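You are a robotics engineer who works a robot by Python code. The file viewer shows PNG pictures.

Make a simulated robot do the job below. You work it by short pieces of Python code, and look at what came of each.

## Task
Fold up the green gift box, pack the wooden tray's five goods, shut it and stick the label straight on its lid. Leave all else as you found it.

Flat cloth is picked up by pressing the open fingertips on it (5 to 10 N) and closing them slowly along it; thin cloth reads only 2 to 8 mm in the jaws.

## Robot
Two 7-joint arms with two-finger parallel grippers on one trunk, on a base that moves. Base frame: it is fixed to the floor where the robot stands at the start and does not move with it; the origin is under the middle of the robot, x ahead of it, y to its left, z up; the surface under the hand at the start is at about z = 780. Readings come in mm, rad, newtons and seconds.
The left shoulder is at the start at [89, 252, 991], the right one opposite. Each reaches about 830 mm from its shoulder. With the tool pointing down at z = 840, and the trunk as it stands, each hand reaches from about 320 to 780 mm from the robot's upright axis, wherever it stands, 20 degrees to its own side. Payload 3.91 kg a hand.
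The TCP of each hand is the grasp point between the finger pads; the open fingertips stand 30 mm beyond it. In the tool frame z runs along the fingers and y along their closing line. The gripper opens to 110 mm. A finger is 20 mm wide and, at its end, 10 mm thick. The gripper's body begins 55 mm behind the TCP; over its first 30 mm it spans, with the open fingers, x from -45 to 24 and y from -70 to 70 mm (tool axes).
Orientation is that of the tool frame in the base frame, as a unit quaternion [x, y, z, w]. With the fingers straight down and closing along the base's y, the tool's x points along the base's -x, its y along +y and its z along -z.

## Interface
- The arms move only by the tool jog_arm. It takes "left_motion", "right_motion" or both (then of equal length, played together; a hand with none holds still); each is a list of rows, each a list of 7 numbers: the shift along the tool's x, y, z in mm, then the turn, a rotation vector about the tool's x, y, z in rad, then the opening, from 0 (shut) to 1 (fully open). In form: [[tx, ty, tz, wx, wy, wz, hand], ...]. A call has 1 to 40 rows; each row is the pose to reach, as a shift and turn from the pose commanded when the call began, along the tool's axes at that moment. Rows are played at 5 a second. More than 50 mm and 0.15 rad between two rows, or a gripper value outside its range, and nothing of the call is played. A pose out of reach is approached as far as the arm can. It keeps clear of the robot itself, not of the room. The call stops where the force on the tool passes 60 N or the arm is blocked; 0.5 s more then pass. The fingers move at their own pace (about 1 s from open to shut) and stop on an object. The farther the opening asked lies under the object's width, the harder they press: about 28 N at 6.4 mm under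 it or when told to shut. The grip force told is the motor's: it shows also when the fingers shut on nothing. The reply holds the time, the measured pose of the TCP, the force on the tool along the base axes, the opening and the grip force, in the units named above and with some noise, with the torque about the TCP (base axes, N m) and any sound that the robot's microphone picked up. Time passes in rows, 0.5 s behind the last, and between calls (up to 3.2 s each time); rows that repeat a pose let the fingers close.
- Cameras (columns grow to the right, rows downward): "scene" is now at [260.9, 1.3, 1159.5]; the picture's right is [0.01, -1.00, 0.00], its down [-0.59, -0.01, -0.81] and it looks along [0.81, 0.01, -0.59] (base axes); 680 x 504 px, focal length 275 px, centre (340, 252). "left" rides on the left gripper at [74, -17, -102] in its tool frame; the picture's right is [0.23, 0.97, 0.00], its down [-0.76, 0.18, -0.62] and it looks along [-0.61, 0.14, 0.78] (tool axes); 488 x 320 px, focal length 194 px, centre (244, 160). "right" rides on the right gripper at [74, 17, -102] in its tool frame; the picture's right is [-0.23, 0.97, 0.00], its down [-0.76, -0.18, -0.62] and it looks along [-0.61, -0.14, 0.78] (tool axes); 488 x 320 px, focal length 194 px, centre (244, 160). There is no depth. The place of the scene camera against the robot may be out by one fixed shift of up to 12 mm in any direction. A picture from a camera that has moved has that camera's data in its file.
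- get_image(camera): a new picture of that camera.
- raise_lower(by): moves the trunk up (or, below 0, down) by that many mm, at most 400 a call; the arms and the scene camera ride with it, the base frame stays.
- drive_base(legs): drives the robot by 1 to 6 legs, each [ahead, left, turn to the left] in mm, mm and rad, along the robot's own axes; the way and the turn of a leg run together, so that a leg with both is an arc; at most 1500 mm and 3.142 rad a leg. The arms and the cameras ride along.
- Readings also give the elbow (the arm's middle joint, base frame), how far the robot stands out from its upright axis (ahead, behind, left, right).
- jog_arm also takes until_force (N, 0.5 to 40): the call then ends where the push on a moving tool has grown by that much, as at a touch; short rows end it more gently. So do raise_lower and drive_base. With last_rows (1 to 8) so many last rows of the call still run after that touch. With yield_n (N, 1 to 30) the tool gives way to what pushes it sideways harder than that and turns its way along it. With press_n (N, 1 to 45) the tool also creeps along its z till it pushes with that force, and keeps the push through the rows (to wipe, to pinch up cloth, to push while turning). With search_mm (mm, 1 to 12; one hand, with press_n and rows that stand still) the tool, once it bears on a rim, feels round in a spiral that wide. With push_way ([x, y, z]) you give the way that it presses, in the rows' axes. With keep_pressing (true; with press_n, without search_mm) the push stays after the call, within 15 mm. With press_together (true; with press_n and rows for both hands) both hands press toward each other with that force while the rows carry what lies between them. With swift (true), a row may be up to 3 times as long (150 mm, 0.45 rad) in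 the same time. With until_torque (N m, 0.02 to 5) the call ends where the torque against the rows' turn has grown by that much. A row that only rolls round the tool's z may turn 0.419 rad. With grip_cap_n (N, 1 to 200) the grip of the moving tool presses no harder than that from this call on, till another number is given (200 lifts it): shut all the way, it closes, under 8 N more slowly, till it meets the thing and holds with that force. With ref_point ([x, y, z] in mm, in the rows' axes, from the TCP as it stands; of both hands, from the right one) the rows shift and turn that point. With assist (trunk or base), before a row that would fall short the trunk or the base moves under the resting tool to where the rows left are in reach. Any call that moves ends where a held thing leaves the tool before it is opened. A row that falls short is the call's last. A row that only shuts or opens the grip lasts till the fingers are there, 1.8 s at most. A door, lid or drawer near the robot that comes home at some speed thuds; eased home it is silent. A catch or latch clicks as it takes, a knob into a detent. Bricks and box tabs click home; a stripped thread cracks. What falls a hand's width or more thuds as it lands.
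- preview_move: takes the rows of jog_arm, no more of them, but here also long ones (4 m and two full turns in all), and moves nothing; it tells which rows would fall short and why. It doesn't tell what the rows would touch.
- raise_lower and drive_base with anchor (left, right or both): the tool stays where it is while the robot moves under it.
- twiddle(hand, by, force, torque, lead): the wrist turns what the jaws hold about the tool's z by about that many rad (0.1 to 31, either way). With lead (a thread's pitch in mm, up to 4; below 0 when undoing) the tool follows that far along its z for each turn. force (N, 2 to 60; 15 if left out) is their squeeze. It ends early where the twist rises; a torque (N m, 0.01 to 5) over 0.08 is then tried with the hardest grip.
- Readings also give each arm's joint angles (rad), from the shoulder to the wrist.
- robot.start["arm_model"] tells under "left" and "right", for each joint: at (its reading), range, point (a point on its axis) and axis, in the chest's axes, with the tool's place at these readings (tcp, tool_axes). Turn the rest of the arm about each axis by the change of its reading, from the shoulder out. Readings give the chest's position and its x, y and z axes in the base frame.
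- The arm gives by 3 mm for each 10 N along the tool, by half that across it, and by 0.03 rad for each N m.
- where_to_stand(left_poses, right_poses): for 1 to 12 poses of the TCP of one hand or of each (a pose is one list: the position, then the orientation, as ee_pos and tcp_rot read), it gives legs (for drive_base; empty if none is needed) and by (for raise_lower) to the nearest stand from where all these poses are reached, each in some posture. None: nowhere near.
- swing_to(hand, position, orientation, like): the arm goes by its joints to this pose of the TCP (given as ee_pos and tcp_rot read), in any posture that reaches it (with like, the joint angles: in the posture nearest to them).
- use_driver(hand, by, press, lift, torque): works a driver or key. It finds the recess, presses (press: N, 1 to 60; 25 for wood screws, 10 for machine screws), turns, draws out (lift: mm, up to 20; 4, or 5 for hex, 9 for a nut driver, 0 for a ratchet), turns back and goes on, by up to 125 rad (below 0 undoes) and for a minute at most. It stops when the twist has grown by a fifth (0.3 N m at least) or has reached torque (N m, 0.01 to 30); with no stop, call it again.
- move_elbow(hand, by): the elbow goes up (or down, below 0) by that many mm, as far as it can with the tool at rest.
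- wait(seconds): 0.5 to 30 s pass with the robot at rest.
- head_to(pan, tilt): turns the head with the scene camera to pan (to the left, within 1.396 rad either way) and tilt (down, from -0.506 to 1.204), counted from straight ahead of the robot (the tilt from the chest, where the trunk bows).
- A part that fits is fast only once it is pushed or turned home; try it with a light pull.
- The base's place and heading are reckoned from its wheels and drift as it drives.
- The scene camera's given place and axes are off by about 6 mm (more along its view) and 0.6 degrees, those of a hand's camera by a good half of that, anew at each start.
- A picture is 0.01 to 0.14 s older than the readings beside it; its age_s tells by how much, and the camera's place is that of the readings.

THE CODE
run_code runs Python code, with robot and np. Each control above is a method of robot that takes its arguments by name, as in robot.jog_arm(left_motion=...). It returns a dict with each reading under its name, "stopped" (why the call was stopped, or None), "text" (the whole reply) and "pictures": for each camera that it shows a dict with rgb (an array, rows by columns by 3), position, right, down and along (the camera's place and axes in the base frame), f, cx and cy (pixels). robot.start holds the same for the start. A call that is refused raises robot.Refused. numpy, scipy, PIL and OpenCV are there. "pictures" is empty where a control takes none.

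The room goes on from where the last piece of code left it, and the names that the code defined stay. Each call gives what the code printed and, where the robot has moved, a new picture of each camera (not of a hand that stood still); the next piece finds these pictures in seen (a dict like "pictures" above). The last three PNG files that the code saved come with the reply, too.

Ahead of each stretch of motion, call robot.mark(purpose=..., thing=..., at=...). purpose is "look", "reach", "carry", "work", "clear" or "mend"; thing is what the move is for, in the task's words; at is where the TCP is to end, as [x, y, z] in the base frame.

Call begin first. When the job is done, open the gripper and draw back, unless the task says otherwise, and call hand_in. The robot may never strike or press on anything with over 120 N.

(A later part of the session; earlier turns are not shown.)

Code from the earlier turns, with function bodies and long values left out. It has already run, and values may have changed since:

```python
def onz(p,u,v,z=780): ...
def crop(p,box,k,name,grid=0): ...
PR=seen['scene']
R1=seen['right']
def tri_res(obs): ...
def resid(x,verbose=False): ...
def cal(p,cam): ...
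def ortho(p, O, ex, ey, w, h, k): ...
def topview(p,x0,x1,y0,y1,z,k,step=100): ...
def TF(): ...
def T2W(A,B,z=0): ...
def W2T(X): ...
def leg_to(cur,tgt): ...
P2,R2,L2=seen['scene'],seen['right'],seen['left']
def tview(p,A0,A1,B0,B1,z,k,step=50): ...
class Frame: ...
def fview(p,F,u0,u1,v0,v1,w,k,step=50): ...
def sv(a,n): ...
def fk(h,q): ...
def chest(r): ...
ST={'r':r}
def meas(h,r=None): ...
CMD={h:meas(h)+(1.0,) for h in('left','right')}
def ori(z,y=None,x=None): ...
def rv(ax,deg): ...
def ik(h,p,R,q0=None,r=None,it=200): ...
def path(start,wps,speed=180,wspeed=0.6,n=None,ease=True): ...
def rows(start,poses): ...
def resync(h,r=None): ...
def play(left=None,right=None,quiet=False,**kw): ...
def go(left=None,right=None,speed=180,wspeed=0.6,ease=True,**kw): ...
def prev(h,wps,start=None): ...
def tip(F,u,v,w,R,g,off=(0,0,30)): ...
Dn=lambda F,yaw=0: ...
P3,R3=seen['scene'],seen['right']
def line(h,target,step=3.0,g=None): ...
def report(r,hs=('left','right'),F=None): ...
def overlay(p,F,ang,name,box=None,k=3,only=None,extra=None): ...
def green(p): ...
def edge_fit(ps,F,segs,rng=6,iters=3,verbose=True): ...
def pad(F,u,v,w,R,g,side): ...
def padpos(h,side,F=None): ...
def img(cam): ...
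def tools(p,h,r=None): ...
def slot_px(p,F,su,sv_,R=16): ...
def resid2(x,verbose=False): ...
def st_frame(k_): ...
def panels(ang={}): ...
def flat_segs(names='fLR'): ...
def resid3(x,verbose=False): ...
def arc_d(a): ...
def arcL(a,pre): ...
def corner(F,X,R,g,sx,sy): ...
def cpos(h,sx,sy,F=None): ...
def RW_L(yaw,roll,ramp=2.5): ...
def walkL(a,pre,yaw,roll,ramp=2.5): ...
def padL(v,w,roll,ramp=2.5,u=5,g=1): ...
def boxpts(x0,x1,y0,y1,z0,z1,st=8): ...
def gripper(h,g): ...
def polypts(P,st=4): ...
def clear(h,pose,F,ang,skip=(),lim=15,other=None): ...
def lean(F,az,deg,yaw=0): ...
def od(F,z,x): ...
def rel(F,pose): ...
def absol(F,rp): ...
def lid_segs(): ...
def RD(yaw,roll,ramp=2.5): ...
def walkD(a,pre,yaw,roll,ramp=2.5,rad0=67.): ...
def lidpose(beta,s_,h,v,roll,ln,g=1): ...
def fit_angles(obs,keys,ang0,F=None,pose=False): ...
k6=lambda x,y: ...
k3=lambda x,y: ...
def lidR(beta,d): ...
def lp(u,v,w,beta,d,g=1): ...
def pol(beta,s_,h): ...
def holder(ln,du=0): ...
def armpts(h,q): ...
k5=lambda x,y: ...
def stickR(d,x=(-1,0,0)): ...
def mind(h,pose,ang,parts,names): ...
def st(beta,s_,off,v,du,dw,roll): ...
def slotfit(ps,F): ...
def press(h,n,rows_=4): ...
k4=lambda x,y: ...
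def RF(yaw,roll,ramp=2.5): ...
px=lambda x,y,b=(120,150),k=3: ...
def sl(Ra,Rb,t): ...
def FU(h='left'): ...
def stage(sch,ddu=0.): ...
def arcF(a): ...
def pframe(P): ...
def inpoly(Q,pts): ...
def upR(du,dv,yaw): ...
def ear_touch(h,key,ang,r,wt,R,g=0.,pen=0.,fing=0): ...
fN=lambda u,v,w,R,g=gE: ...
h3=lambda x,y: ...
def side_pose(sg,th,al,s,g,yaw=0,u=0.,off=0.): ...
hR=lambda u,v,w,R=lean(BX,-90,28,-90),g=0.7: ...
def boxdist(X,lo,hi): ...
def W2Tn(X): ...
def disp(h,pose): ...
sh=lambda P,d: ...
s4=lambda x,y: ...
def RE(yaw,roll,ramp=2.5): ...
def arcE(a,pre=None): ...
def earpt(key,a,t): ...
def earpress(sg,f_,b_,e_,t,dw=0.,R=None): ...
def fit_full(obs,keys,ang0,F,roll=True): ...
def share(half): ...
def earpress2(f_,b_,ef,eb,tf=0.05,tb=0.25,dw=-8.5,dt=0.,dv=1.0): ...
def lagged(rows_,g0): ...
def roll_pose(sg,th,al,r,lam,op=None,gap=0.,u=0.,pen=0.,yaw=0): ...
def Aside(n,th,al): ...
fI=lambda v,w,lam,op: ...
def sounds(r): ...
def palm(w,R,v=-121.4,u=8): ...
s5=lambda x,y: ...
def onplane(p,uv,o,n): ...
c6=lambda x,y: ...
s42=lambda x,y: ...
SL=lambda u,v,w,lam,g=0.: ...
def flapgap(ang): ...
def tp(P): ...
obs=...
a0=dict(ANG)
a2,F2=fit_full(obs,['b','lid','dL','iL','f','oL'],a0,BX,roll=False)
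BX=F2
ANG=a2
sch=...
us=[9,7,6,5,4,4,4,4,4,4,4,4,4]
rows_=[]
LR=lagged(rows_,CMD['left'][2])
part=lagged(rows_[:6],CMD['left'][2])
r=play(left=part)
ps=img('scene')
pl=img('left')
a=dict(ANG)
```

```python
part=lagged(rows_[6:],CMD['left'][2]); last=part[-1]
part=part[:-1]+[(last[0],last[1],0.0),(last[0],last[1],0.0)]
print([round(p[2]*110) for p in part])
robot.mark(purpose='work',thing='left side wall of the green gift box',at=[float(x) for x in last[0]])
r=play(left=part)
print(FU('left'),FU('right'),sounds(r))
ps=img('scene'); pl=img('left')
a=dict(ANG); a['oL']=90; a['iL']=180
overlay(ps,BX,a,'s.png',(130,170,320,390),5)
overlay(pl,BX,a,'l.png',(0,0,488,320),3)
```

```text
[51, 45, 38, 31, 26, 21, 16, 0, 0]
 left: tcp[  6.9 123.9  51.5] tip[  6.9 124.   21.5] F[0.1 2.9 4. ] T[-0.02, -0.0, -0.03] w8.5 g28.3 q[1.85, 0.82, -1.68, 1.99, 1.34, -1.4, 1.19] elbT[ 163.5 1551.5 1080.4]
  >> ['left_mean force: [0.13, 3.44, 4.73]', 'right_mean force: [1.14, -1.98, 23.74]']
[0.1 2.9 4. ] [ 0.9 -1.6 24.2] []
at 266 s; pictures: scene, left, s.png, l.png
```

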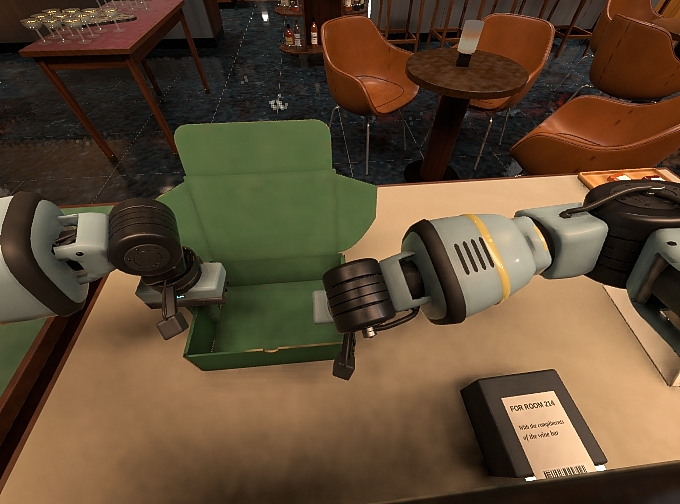

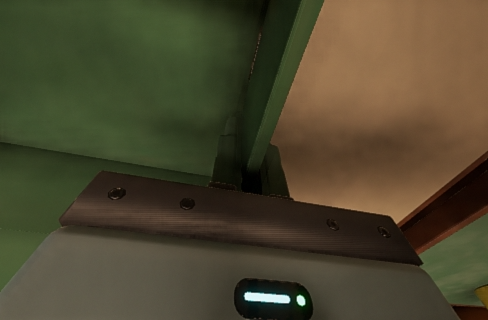

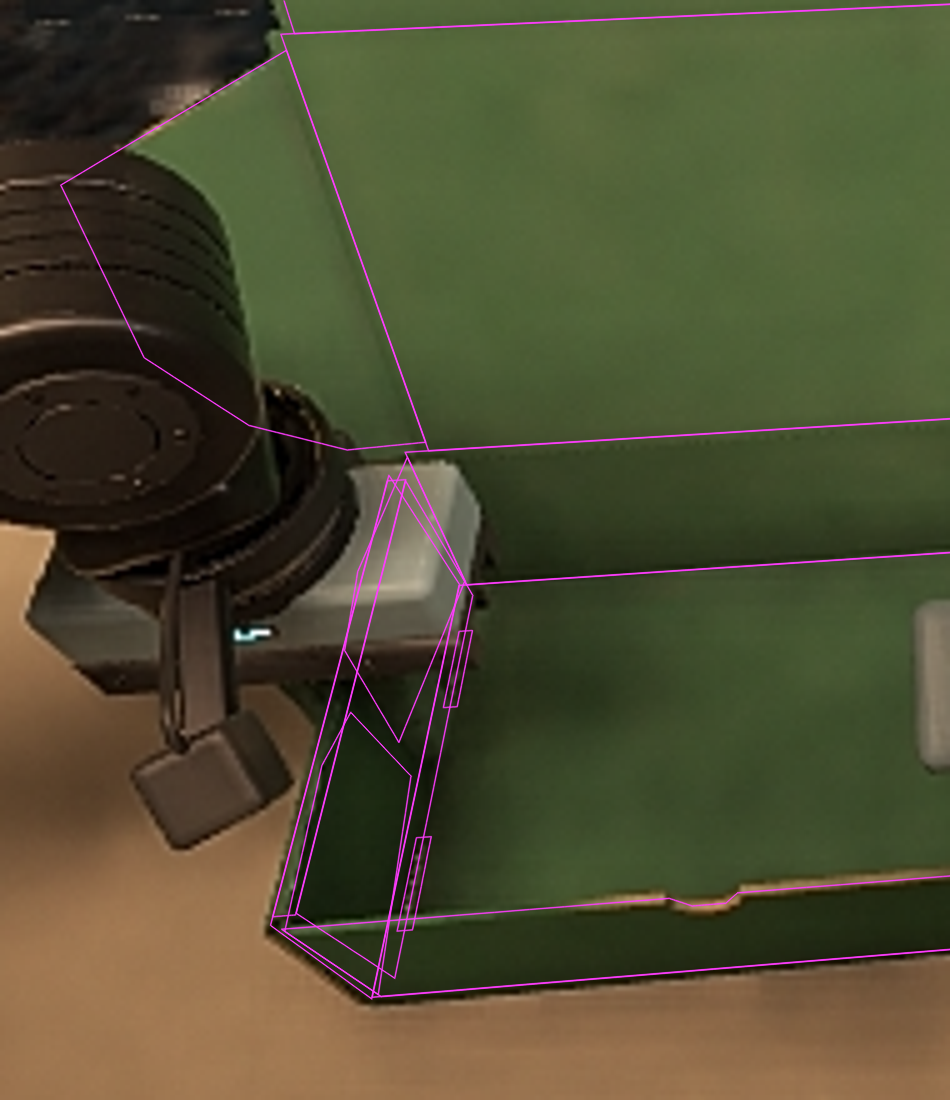

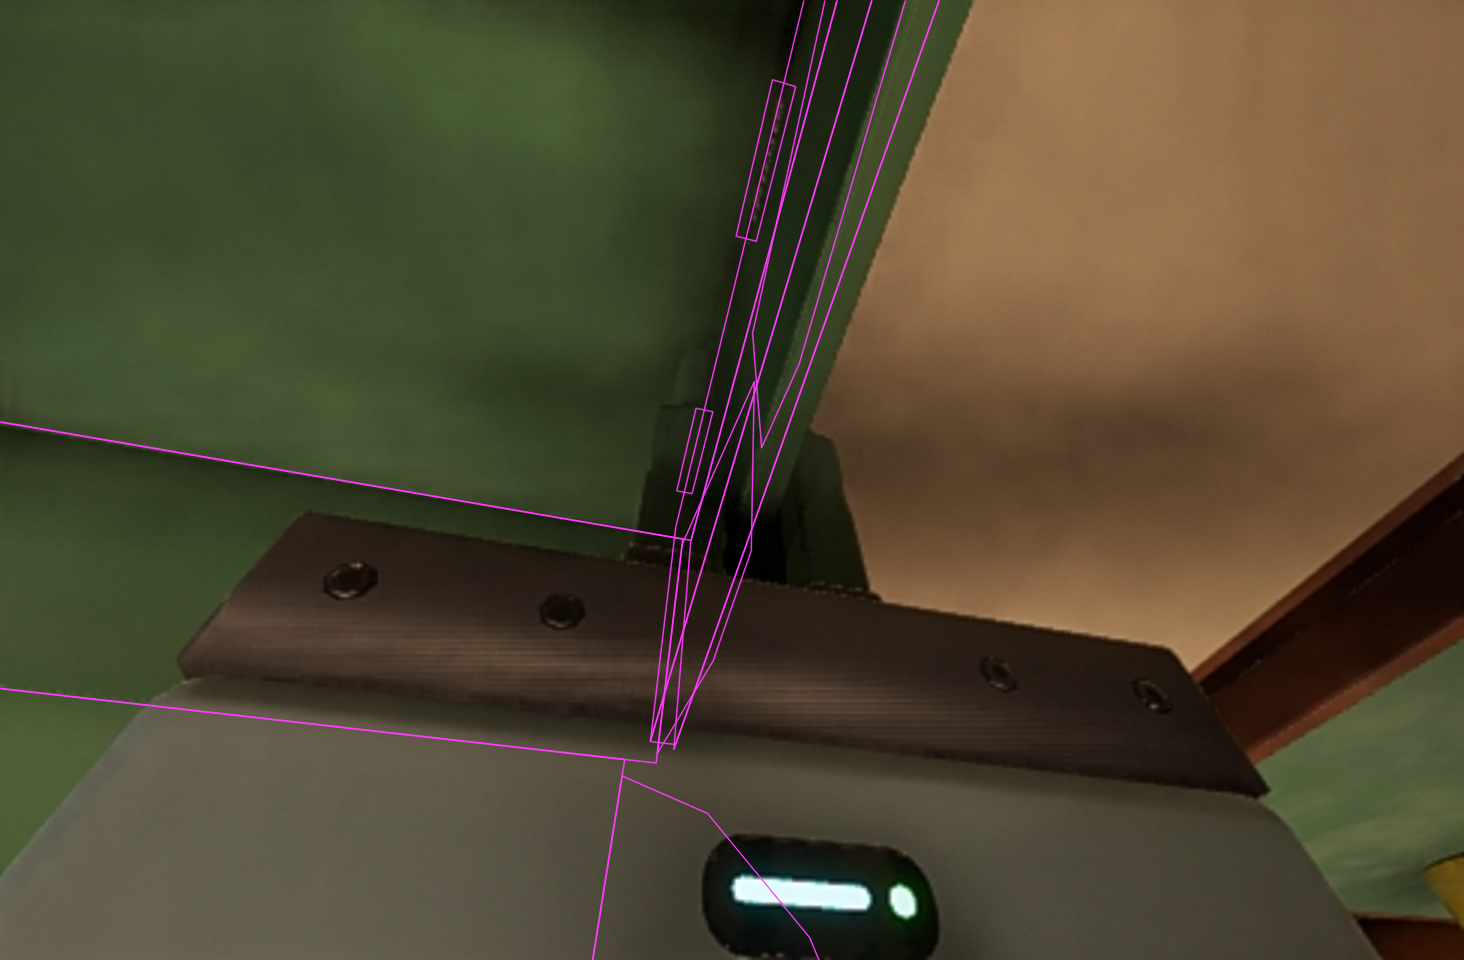

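```python
Rp=rv(BX.d(0,1,0),-24)@Dn(BX,0)
PL=(BX.p(7,122,43),Rp,0.0)
print(tp(PL), np.round(BX.inv(PL[0]+Rp@np.array([24,0,-55]))), np.round(BX.inv(PL[0]+Rp@np.array([74,-17,-102]))))
a=dict(ANG); a['oL']=90; a['iL']=180
print(clear('left',PL,BX,a,lim=12))
prev('left',[PL])
print(ST['r']['left_joint_pos'] if 'left_joint_pos' in ST['r'] else list(ST['r'].keys()))
```

```text
[ 19.2 122.   15.6] [-37. 122.  83.] [-102.  105.  106.]
['f+/base:10', 'f-/base:10', 'f+/efL:3', 'f-/efL:3', 'body/efL:10', 'f+/ebL:0', 'f-/ebL:4', 'f+/oL:3', 'f-/oL:3', 'body/oL:5', 'f+/sL:2', 'f-/sL:2', 'body/sL:5', 'f+/iL:4', 'f-/iL:1', 'body/iL:5', 'f+/table:12', 'f-/table:12']
left every row is in reach
['stopped', 'text', 'clock', 'left_ee_pos', 'left_tcp_rot', 'left_ft_force', 'left_mean force', 'left_torque', 'left_grip_width', 'left_grasp_force', 'left_joint angles', 'left_elbow', 'right_ee_pos', 'right_tcp_rot', 'right_ft_force', 'right_mean force', 'right_torque', 'right_grip_width', 'right_grasp_force', 'right_joint angles', 'right_elbow', "left joints allow a turn about the tool's z of", 'trunk travel left (down, up)', 'robot x, y, heading', 'stands out', 'chest position', 'chest axes', 'head pan, tilt', 'pictures']
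at 266 s; pictures: scene
```

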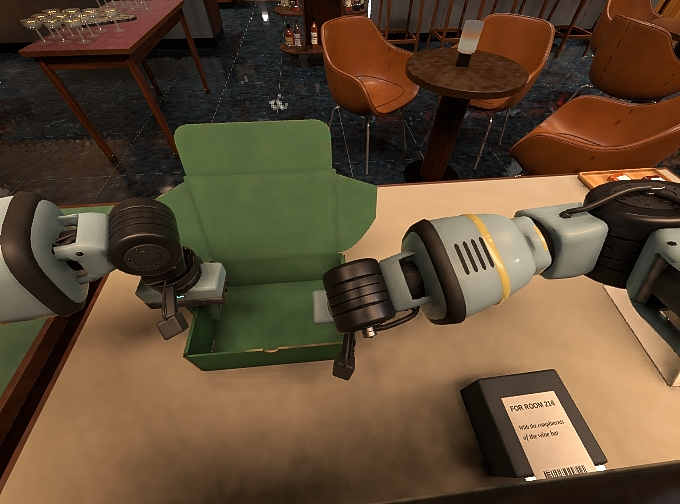

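```python
robot.mark(purpose='work',thing='left side wall of the green gift box',at=[float(x) for x in PL[0]])
r=go(left=[PL],speed=60,wspeed=0.45,grip_cap_n=6)
print(FU('left'),FU('right'),sounds(r))
print(r['right_grasp_force'])
ps=img('scene'); pl=img('left')
overlay(ps,BX,a,'s.png',(130,170,380,400),4)
```

```text
left: tcp[  6.2 123.5  45.7] tip[ 18.3 123.4  18.3] F[-4.2  2.9  4.4] T[0.02, 0.11, -0.06] w9.6 g5.6 q[1.8, 0.9, -1.76, 2.23, 0.79, -1.31, 1.46] elbT[ 139.8 1570.7 1067.9]
[-4.2  2.9  4.4] [ 2.7 -2.8 24.2] []
28.1
at 268 s; pictures: scene, left, s.png
```

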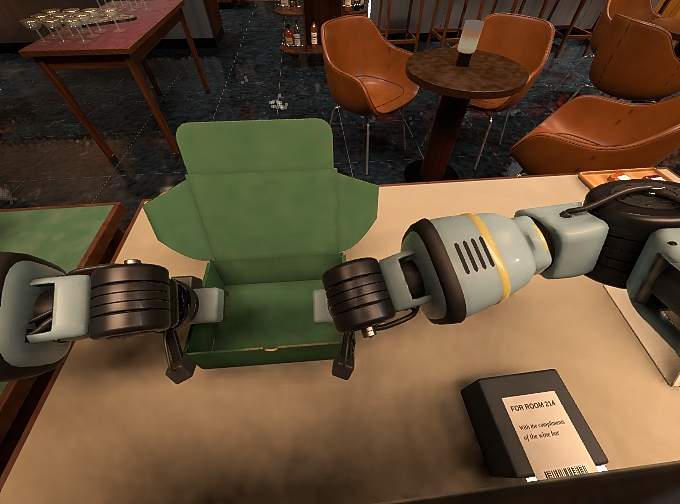

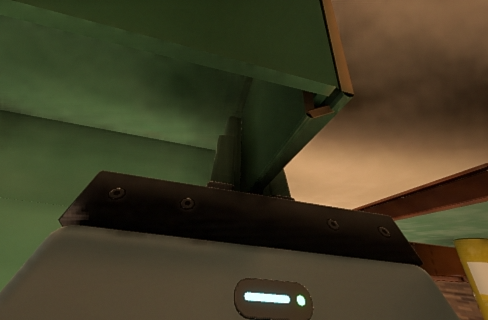

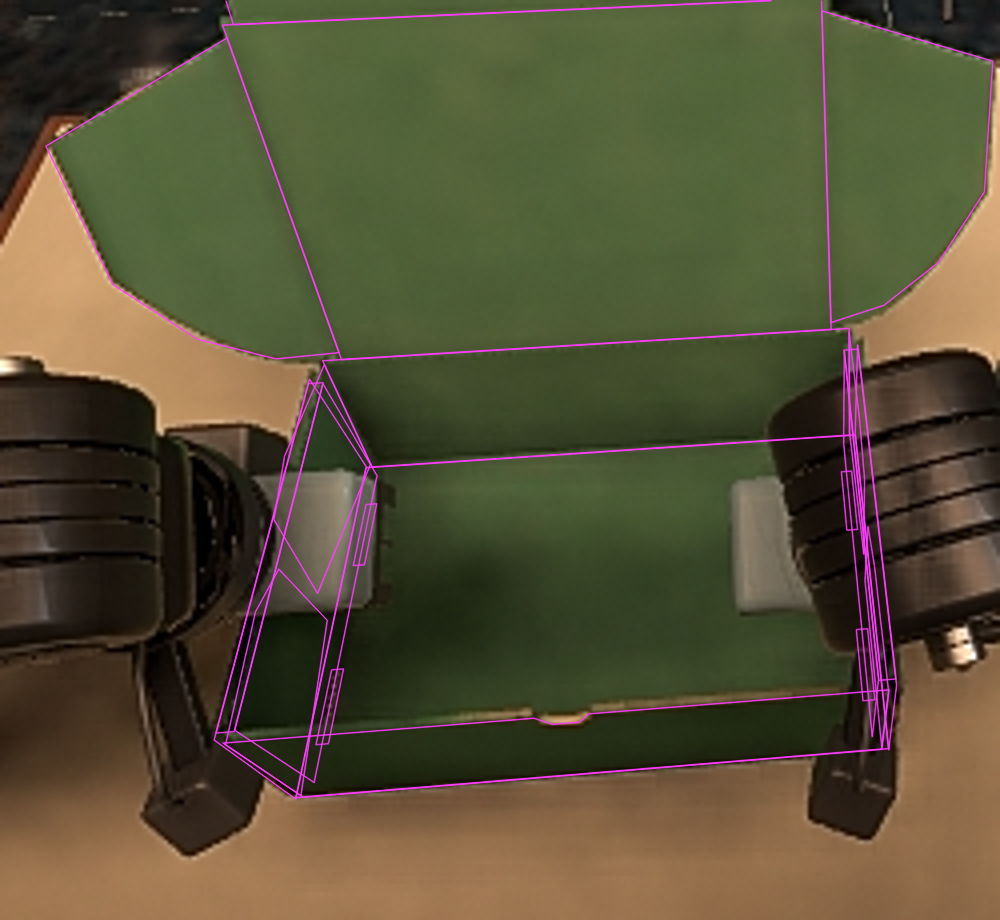

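```python
pw=(CMD['left'][1].T@np.array([0,0,-1.0])).tolist()
robot.mark(purpose='work',thing='left side wall of the green gift box',at=[float(x) for x in BX.p(7,122,35)])
r=robot.jog_arm(left_motion=[[0,0,0,0,0,0,0.0]]*10,press_n=45,push_way=pw)
ST['r']=r; report(r,['left']); print(sounds(r)); print(r['stopped']); print(r['text'][-900:])
pl=img('left'); crop(pl,(150,0,400,200),5,'l.png',0)
```

```text
left: tcp[  6.9 121.   36.3] tip[ 18.4 121.    8.6] F[-5.   8.2 44.1] T[0.15, 1.38, 0.08] w9.9 g6.8 q[1.78, 0.89, -1.75, 2.21, 0.8, -1.3, 1.45] elbT[ 141.9 1569.3 1065.9]
  >> ['left_mean force: [-3.55, 7.85, 34.88]', 'right_mean force: [4.09, -2.76, 22.94]', 'heard: click, click']
['heard: click, click']
None
eft_torque: [0.42, 1.32, 0.08]
left_grip_width: 9.9
left_grasp_force: 6.8
left_joint angles: [1.777, 0.888, -1.749, 2.206, 0.799, -1.302, 1.447]
left_elbow: [764.8, 993.1, 1065.9]
right_ee_pos: [806.6, 442.6, 815.5]
right_tcp_rot: [0.1, 0.977, -0.018, 0.188]
right_ft_force: [4.4, -2.6, 23.0]
right_mean force: [4.09, -2.76, 22.94]
right_torque: [0.04, 1.43, -0.28]
right_grip_width: 9.0
right_grasp_force: 28.1
right_joint angles: [1.794, 0.365, -1.765, 2.035, -2.286, 1.499, -1.363]
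right_elbow: [701.8, 155.1, 1049.1]
left joints allow a turn about the tool's z of: [4.887, -2.967]
trunk travel left (down, up): [-394.0, 120.0]
robot x, y, heading: [393.4, 561.1, -0.181]
stands out: [466.0, 295.0, 560.0, 405.0]
chest position: [437.8, 552.7, 1140.5]
chest axes: [[0.8753, -0.1605, -0.4562], [0.1805, 0.9836, 0.0003], [0.4487, -0.0826, 0.8899]]
head pan, tilt: [-0.099, 0.901]
heard: click, click
at 270 s; pictures: scene, left, l.png
```

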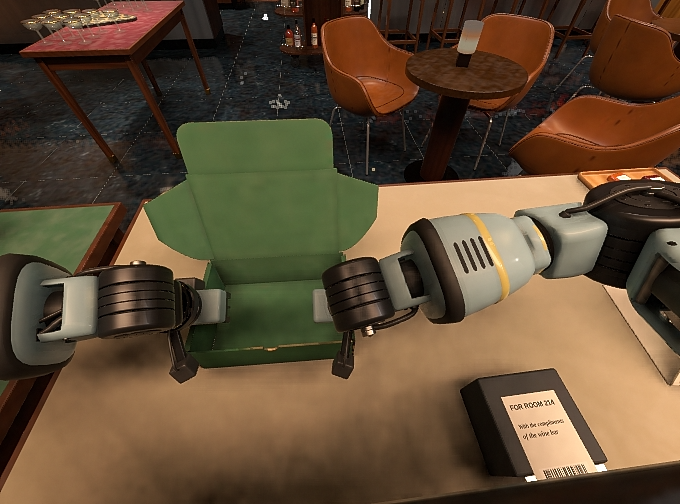

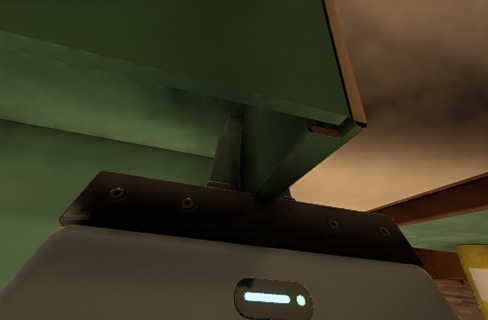

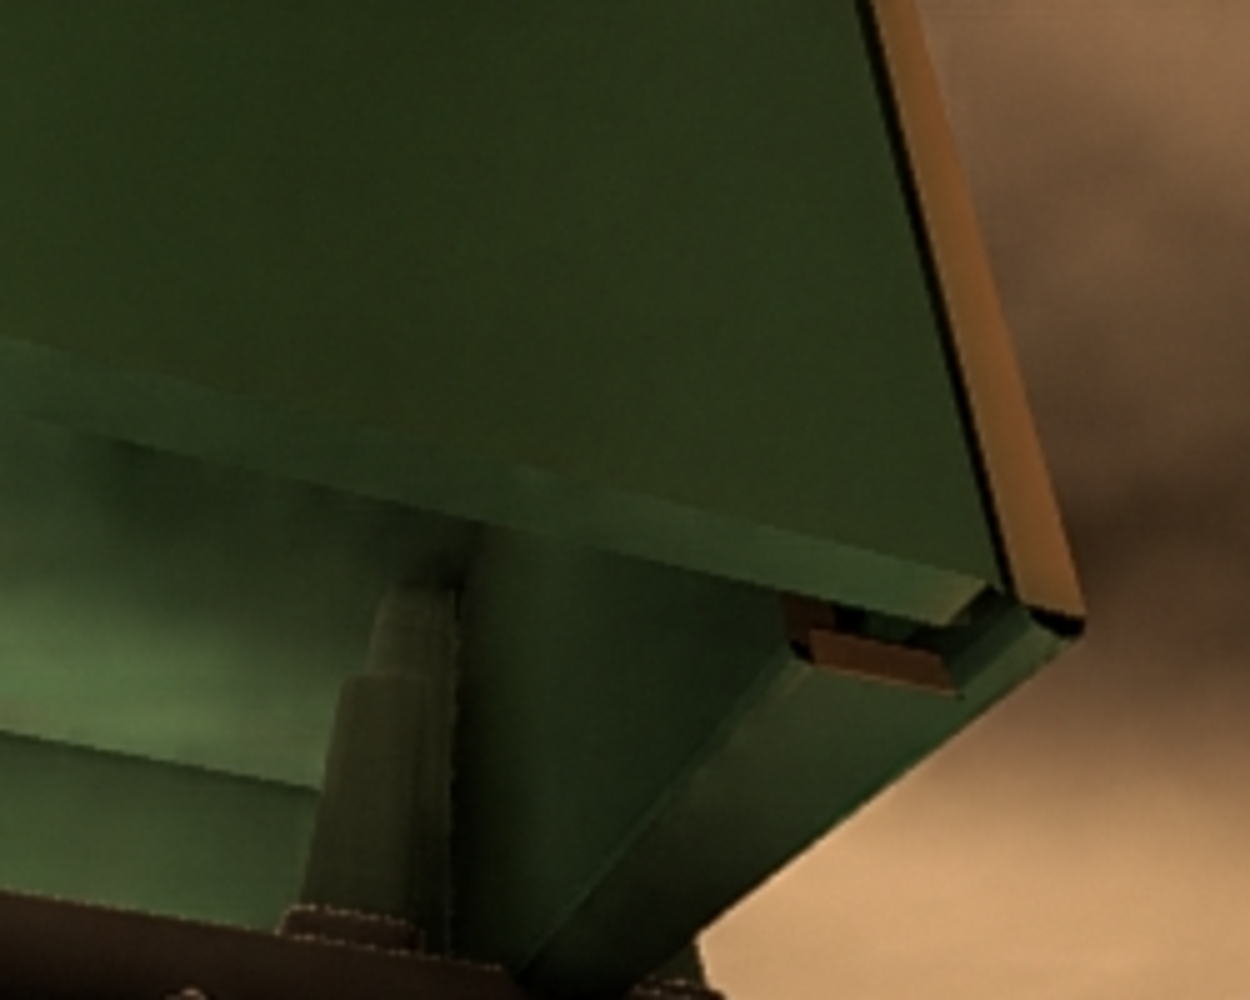

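```python
resync('left')
ANG['oL']=90; ANG['iL']=180; ANG['efL']=90; ANG['ebL']=90
pics={k:v for k,v in globals().items() if isinstance(v,dict) and 'rgb' in v}
for k,v in pics.items():
    print(k,v['rgb'].shape,np.round(W2T(np.array(v['position']))),np.round(v['along'],2))
s=robot.start
print({k:s[k] for k in s if k in('chest position','chest axes','trunk travel left (down, up)','stands out','left_elbow','right_elbow','head pan, tilt')})
print(W2T(np.array([0,0,0.])), W2T(np.array(r['right_elbow'])))
print(s['arm_model']['right'])
```

```text
PR (504, 680, 3) [-176.  419. 1168.] [ 0.6 -0.6 -0.5]
R1 (320, 488, 3) [   4.  457. 1304.] [ 0.6 -0.1 -0.8]
L1 (320, 488, 3) [-107.  767. 1342.] [ 0.6  0.1 -0.8]
L0 (320, 488, 3) [-107.  765. 1093.] [ 0.6  0.1 -0.8]
pa (320, 488, 3) [-107.  767. 1342.] [ 0.6  0.1 -0.8]
pb (320, 488, 3) [   4.  457. 1304.] [ 0.6 -0.1 -0.8]
P2 (504, 680, 3) [  66. 1067. 1277.] [ 0.6 -0.2 -0.8]
R2 (320, 488, 3) [ 279. 1005. 1194.] [ 0.6 -0.2 -0.8]
L2 (320, 488, 3) [ 224. 1330. 1234.] [ 0.6  0.  -0.8]
ps (504, 680, 3) [  69. 1070. 1265.] [ 0.6 -0.2 -0.8]
P3 (504, 680, 3) [  67. 1067. 1275.] [ 0.6 -0.2 -0.8]
R3 (320, 488, 3) [373. 706. 930.] [ 0.6 -0.2 -0.8]
R4 (320, 488, 3) [373. 704. 915.] [ 0.6 -0.2 -0.8]
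Pn (504, 680, 3) [  71. 1071. 1258.] [ 0.6 -0.2 -0.8]
Rn (320, 488, 3) [301. 889. 930.] [-0.2 -0.3 -0.9]
R5 (320, 488, 3) [ 283. 1038.  915.] [ 0.6 -0.2 -0.8]
R6 (320, 488, 3) [332. 859. 915.] [ 0.6 -0.3 -0.8]
L6 (320, 488, 3) [ 269. 1066.  914.] [ 0.  -0.6 -0.8]
Ln (320, 488, 3) [ 219. 1266.  972.] [ 0.5 -0.3 -0.8]
L7 (320, 488, 3) [ 284. 1067.  935.] [ 0.  -0.6 -0.8]
P7 (504, 680, 3) [  65. 1068. 1276.] [ 0.6 -0.2 -0.8]
R7 (320, 488, 3) [333. 859. 916.] [ 0.6 -0.3 -0.8]
pl (320, 488, 3) [ 197. 1264.  884.] [ 0.9 -0.  -0.5]
L8 (320, 488, 3) [ 343. 1129.  917.] [ 0.6 -0.1 -0.8]
P8 (504, 680, 3) [  65. 1068. 1276.] [ 0.6 -0.2 -0.8]
R8 (320, 488, 3) [333. 859. 916.] [ 0.6 -0.3 -0.8]
La (320, 488, 3) [ 335. 1031.  977.] [ 0.6 -0.1 -0.8]
p_ (504, 680, 3) [  73. 1070. 1259.] [ 0.6 -0.2 -0.8]
pr (320, 488, 3) [ 186. 1052.  878.] [ 0.8 -0.3 -0.5]
ps_ (504, 680, 3) [  71. 1070. 1264.] [ 0.6 -0.2 -0.8]
{'left_elbow': [297.2, 506.3, 1042.1], 'right_elbow': [409.2, -354.7, 1007.8], 'trunk travel left (down, up)': [-250.0, 264.0], 'stands out': [535.0, 321.0, 581.0, 427.0], 'chest position': [72.5, -0.7, 1003.7], 'chest axes': [[0.8068, 0.0, -0.5908], [0.0, 1.0, 0.0], [0.5908, 0.0, 0.8068]], 'head pan, tilt': [0.012, 0.634]}
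[-418.6  448.1    0. ] [ 240.5  734.8 1049.1]
{'at': [2.21535, 0.39584, -1.12696, 1.74655, -1.47533, 2.00992, -1.76749], 'range': [[-1.15192, 2.96706], [-0.40143, 2.56563], [-2.56563, 2.56563], [0.03491, 2.51327], [-2.86234, 2.86234], [-2.00713, 2.00713], [-3.00197, 3.00197]], 'point': [[20.0, -182.0, 0.0], [20.0, -252.0, 0.0], [93.6, -290.5, 55.4], [266.1, -355.3, 201.1], [277.2, -275.1, 264.3], [254.5, -89.6, 357.7], [287.0, -89.6, 313.4]], 'axis': [[0.0, -1.0, 0.0], [0.6009, 0.0, -0.7993], [0.7375, -0.3856, 0.5544], [-0.675, -0.3962, 0.6224], [-0.1089, 0.8878, 0.4471], [-0.7907, 0.1952, -0.5802], [0.5915, -0.0004, -0.8063]], 'slides': [False, False, False, False, False, False, False], 'tcp': [366.9, -89.7, 204.5], 'tool_axes': [[-0.8063, -0.0001, -0.5915], [0.0001, 1.0, -0.0004], [0.5915, -0.0004, -0.8063]]}
at 270 s; pictures: none, as the robot has not moved
```

```python
from PIL import Image
Image.fromarray(PR['rgb']).resize((1360,1008),Image.LANCZOS).save('s.png')
Image.fromarray(robot.start['pictures']['scene']['rgb']).resize((1360,1008),Image.LANCZOS).save('s2.png')
Image.fromarray(R1['rgb']).resize((1464,960),Image.LANCZOS).save('r.png')
```

```text
at 270 s; pictures: s.png, s2.png, r.png
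```

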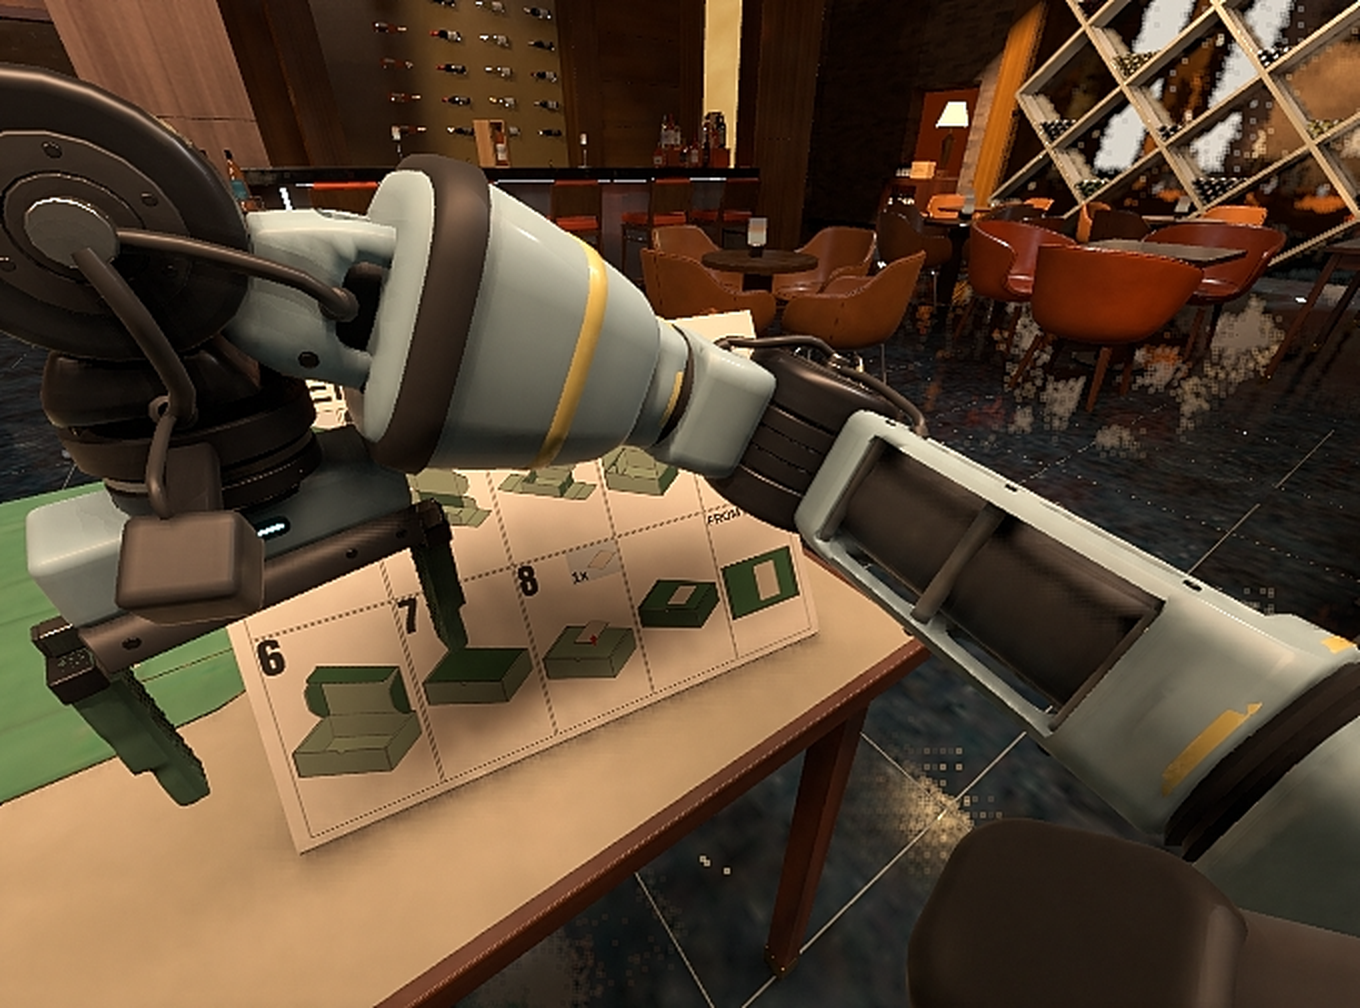

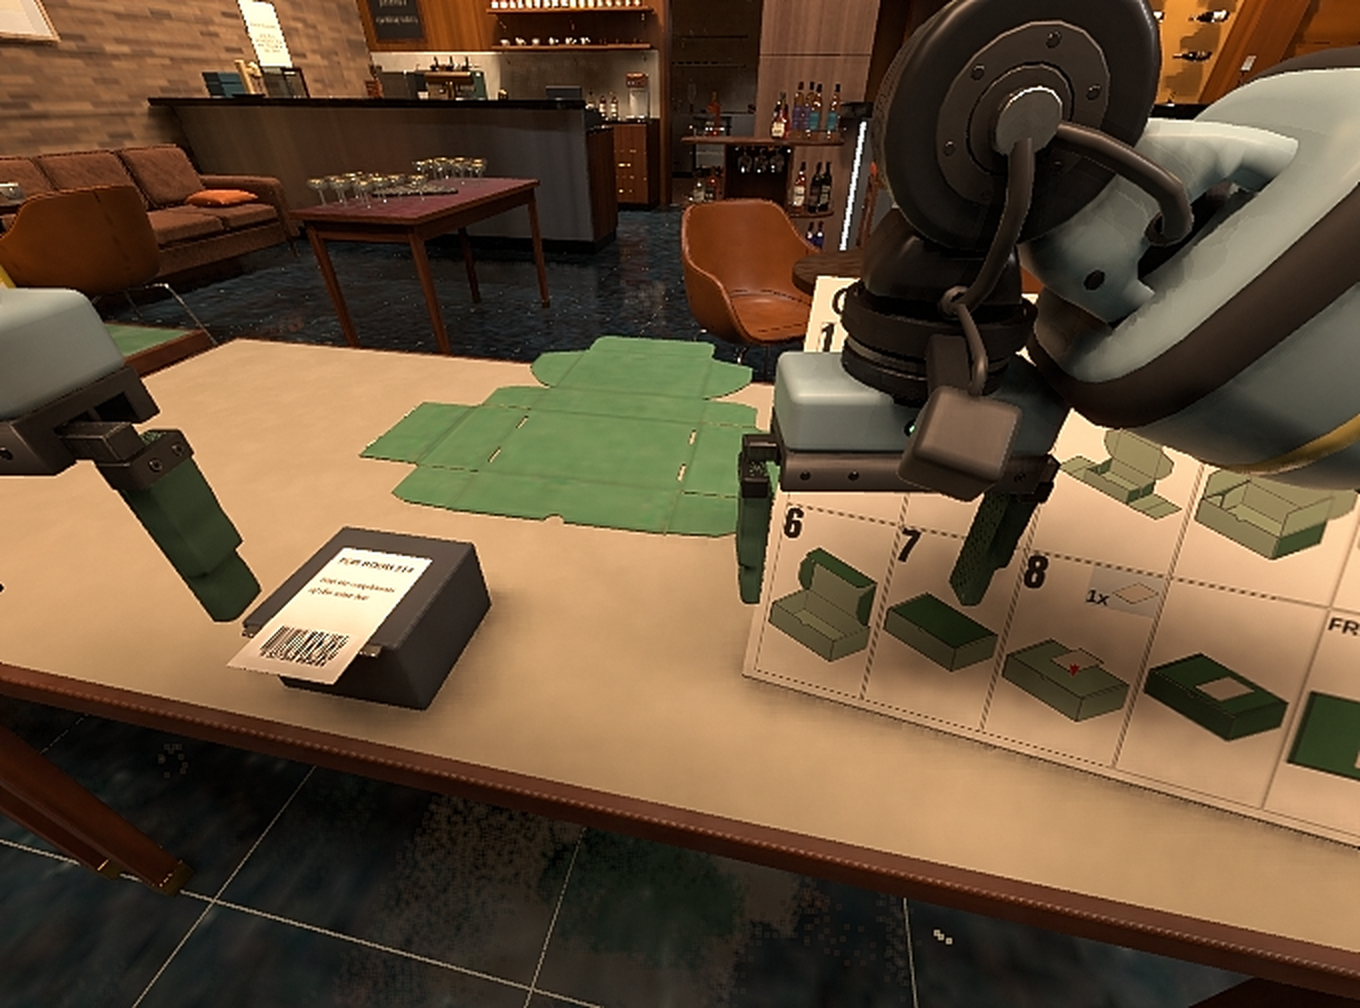

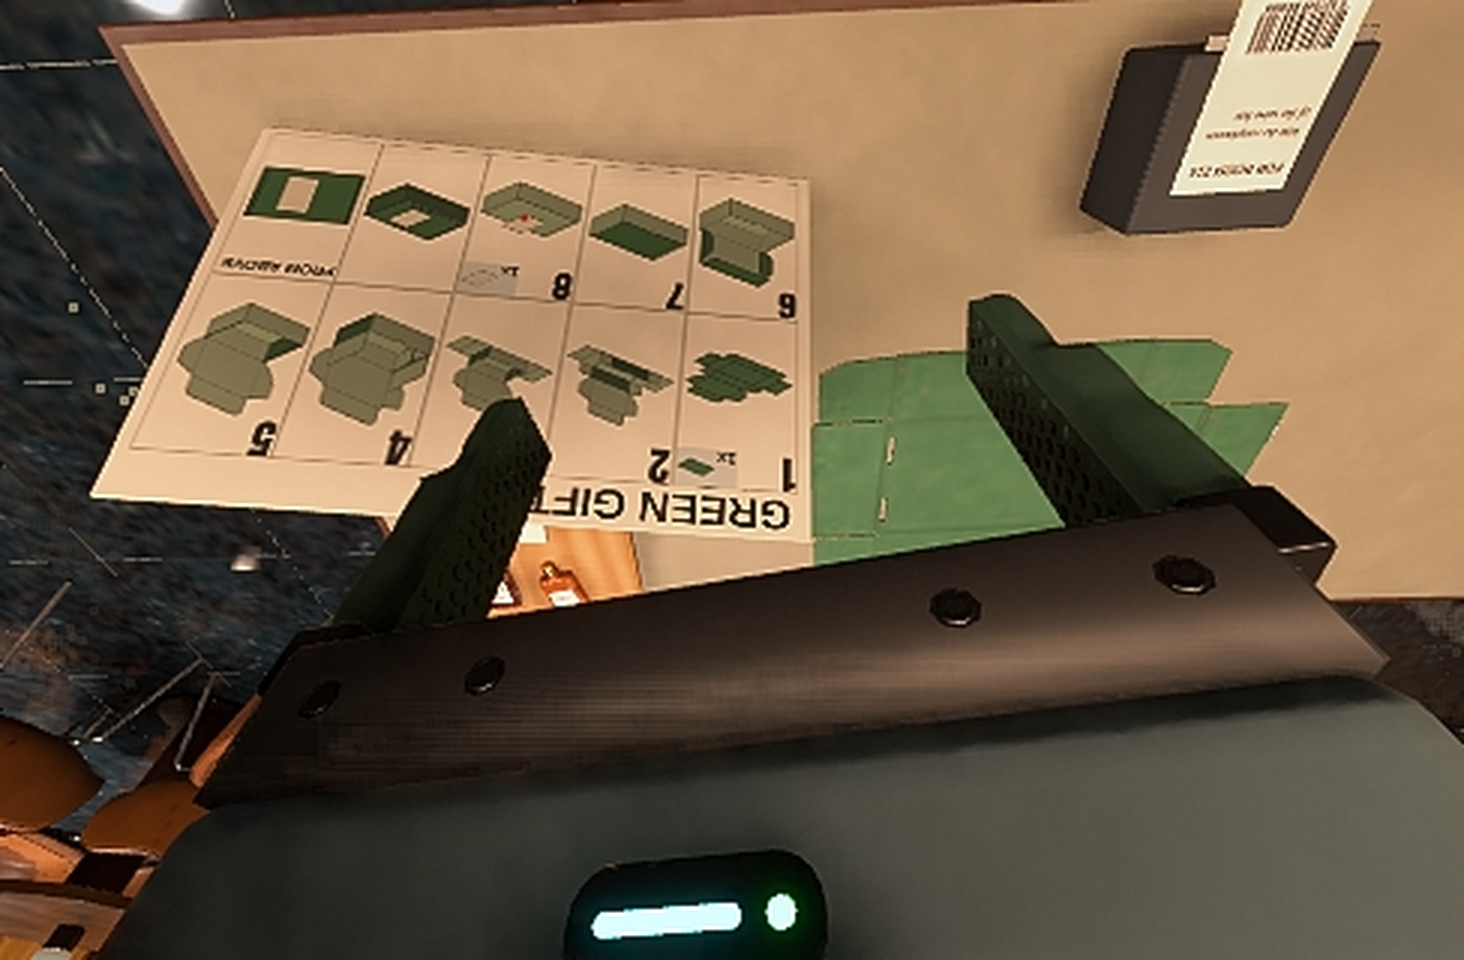

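```python
r=robot.get_image(camera='scene'); print({k:r[k] for k in r if 'force' in k or 'ee_pos' in k or 'width' in k})
print(np.round(CMD['left'][0],1),np.round(CMD['right'][0],1))
crop(P2,(500,150,680,300),7,'s.png',20)
crop(P3,(500,150,680,300),7,'s2.png',20)
crop(R2,(0,0,488,320),3,'r.png',0)
for uv in [(435,195),(412,188)]: print(np.round(W2T(onz(PR,uv[0],uv[1],0))))
```

```text
{}
[870.9 676.6 803.8] [809.2 443.2 812.1]
[ 1829. -2382.     0.]
[ 2173. -2348.     0.]
at 272 s; pictures: s.png, s2.png, r.png
```

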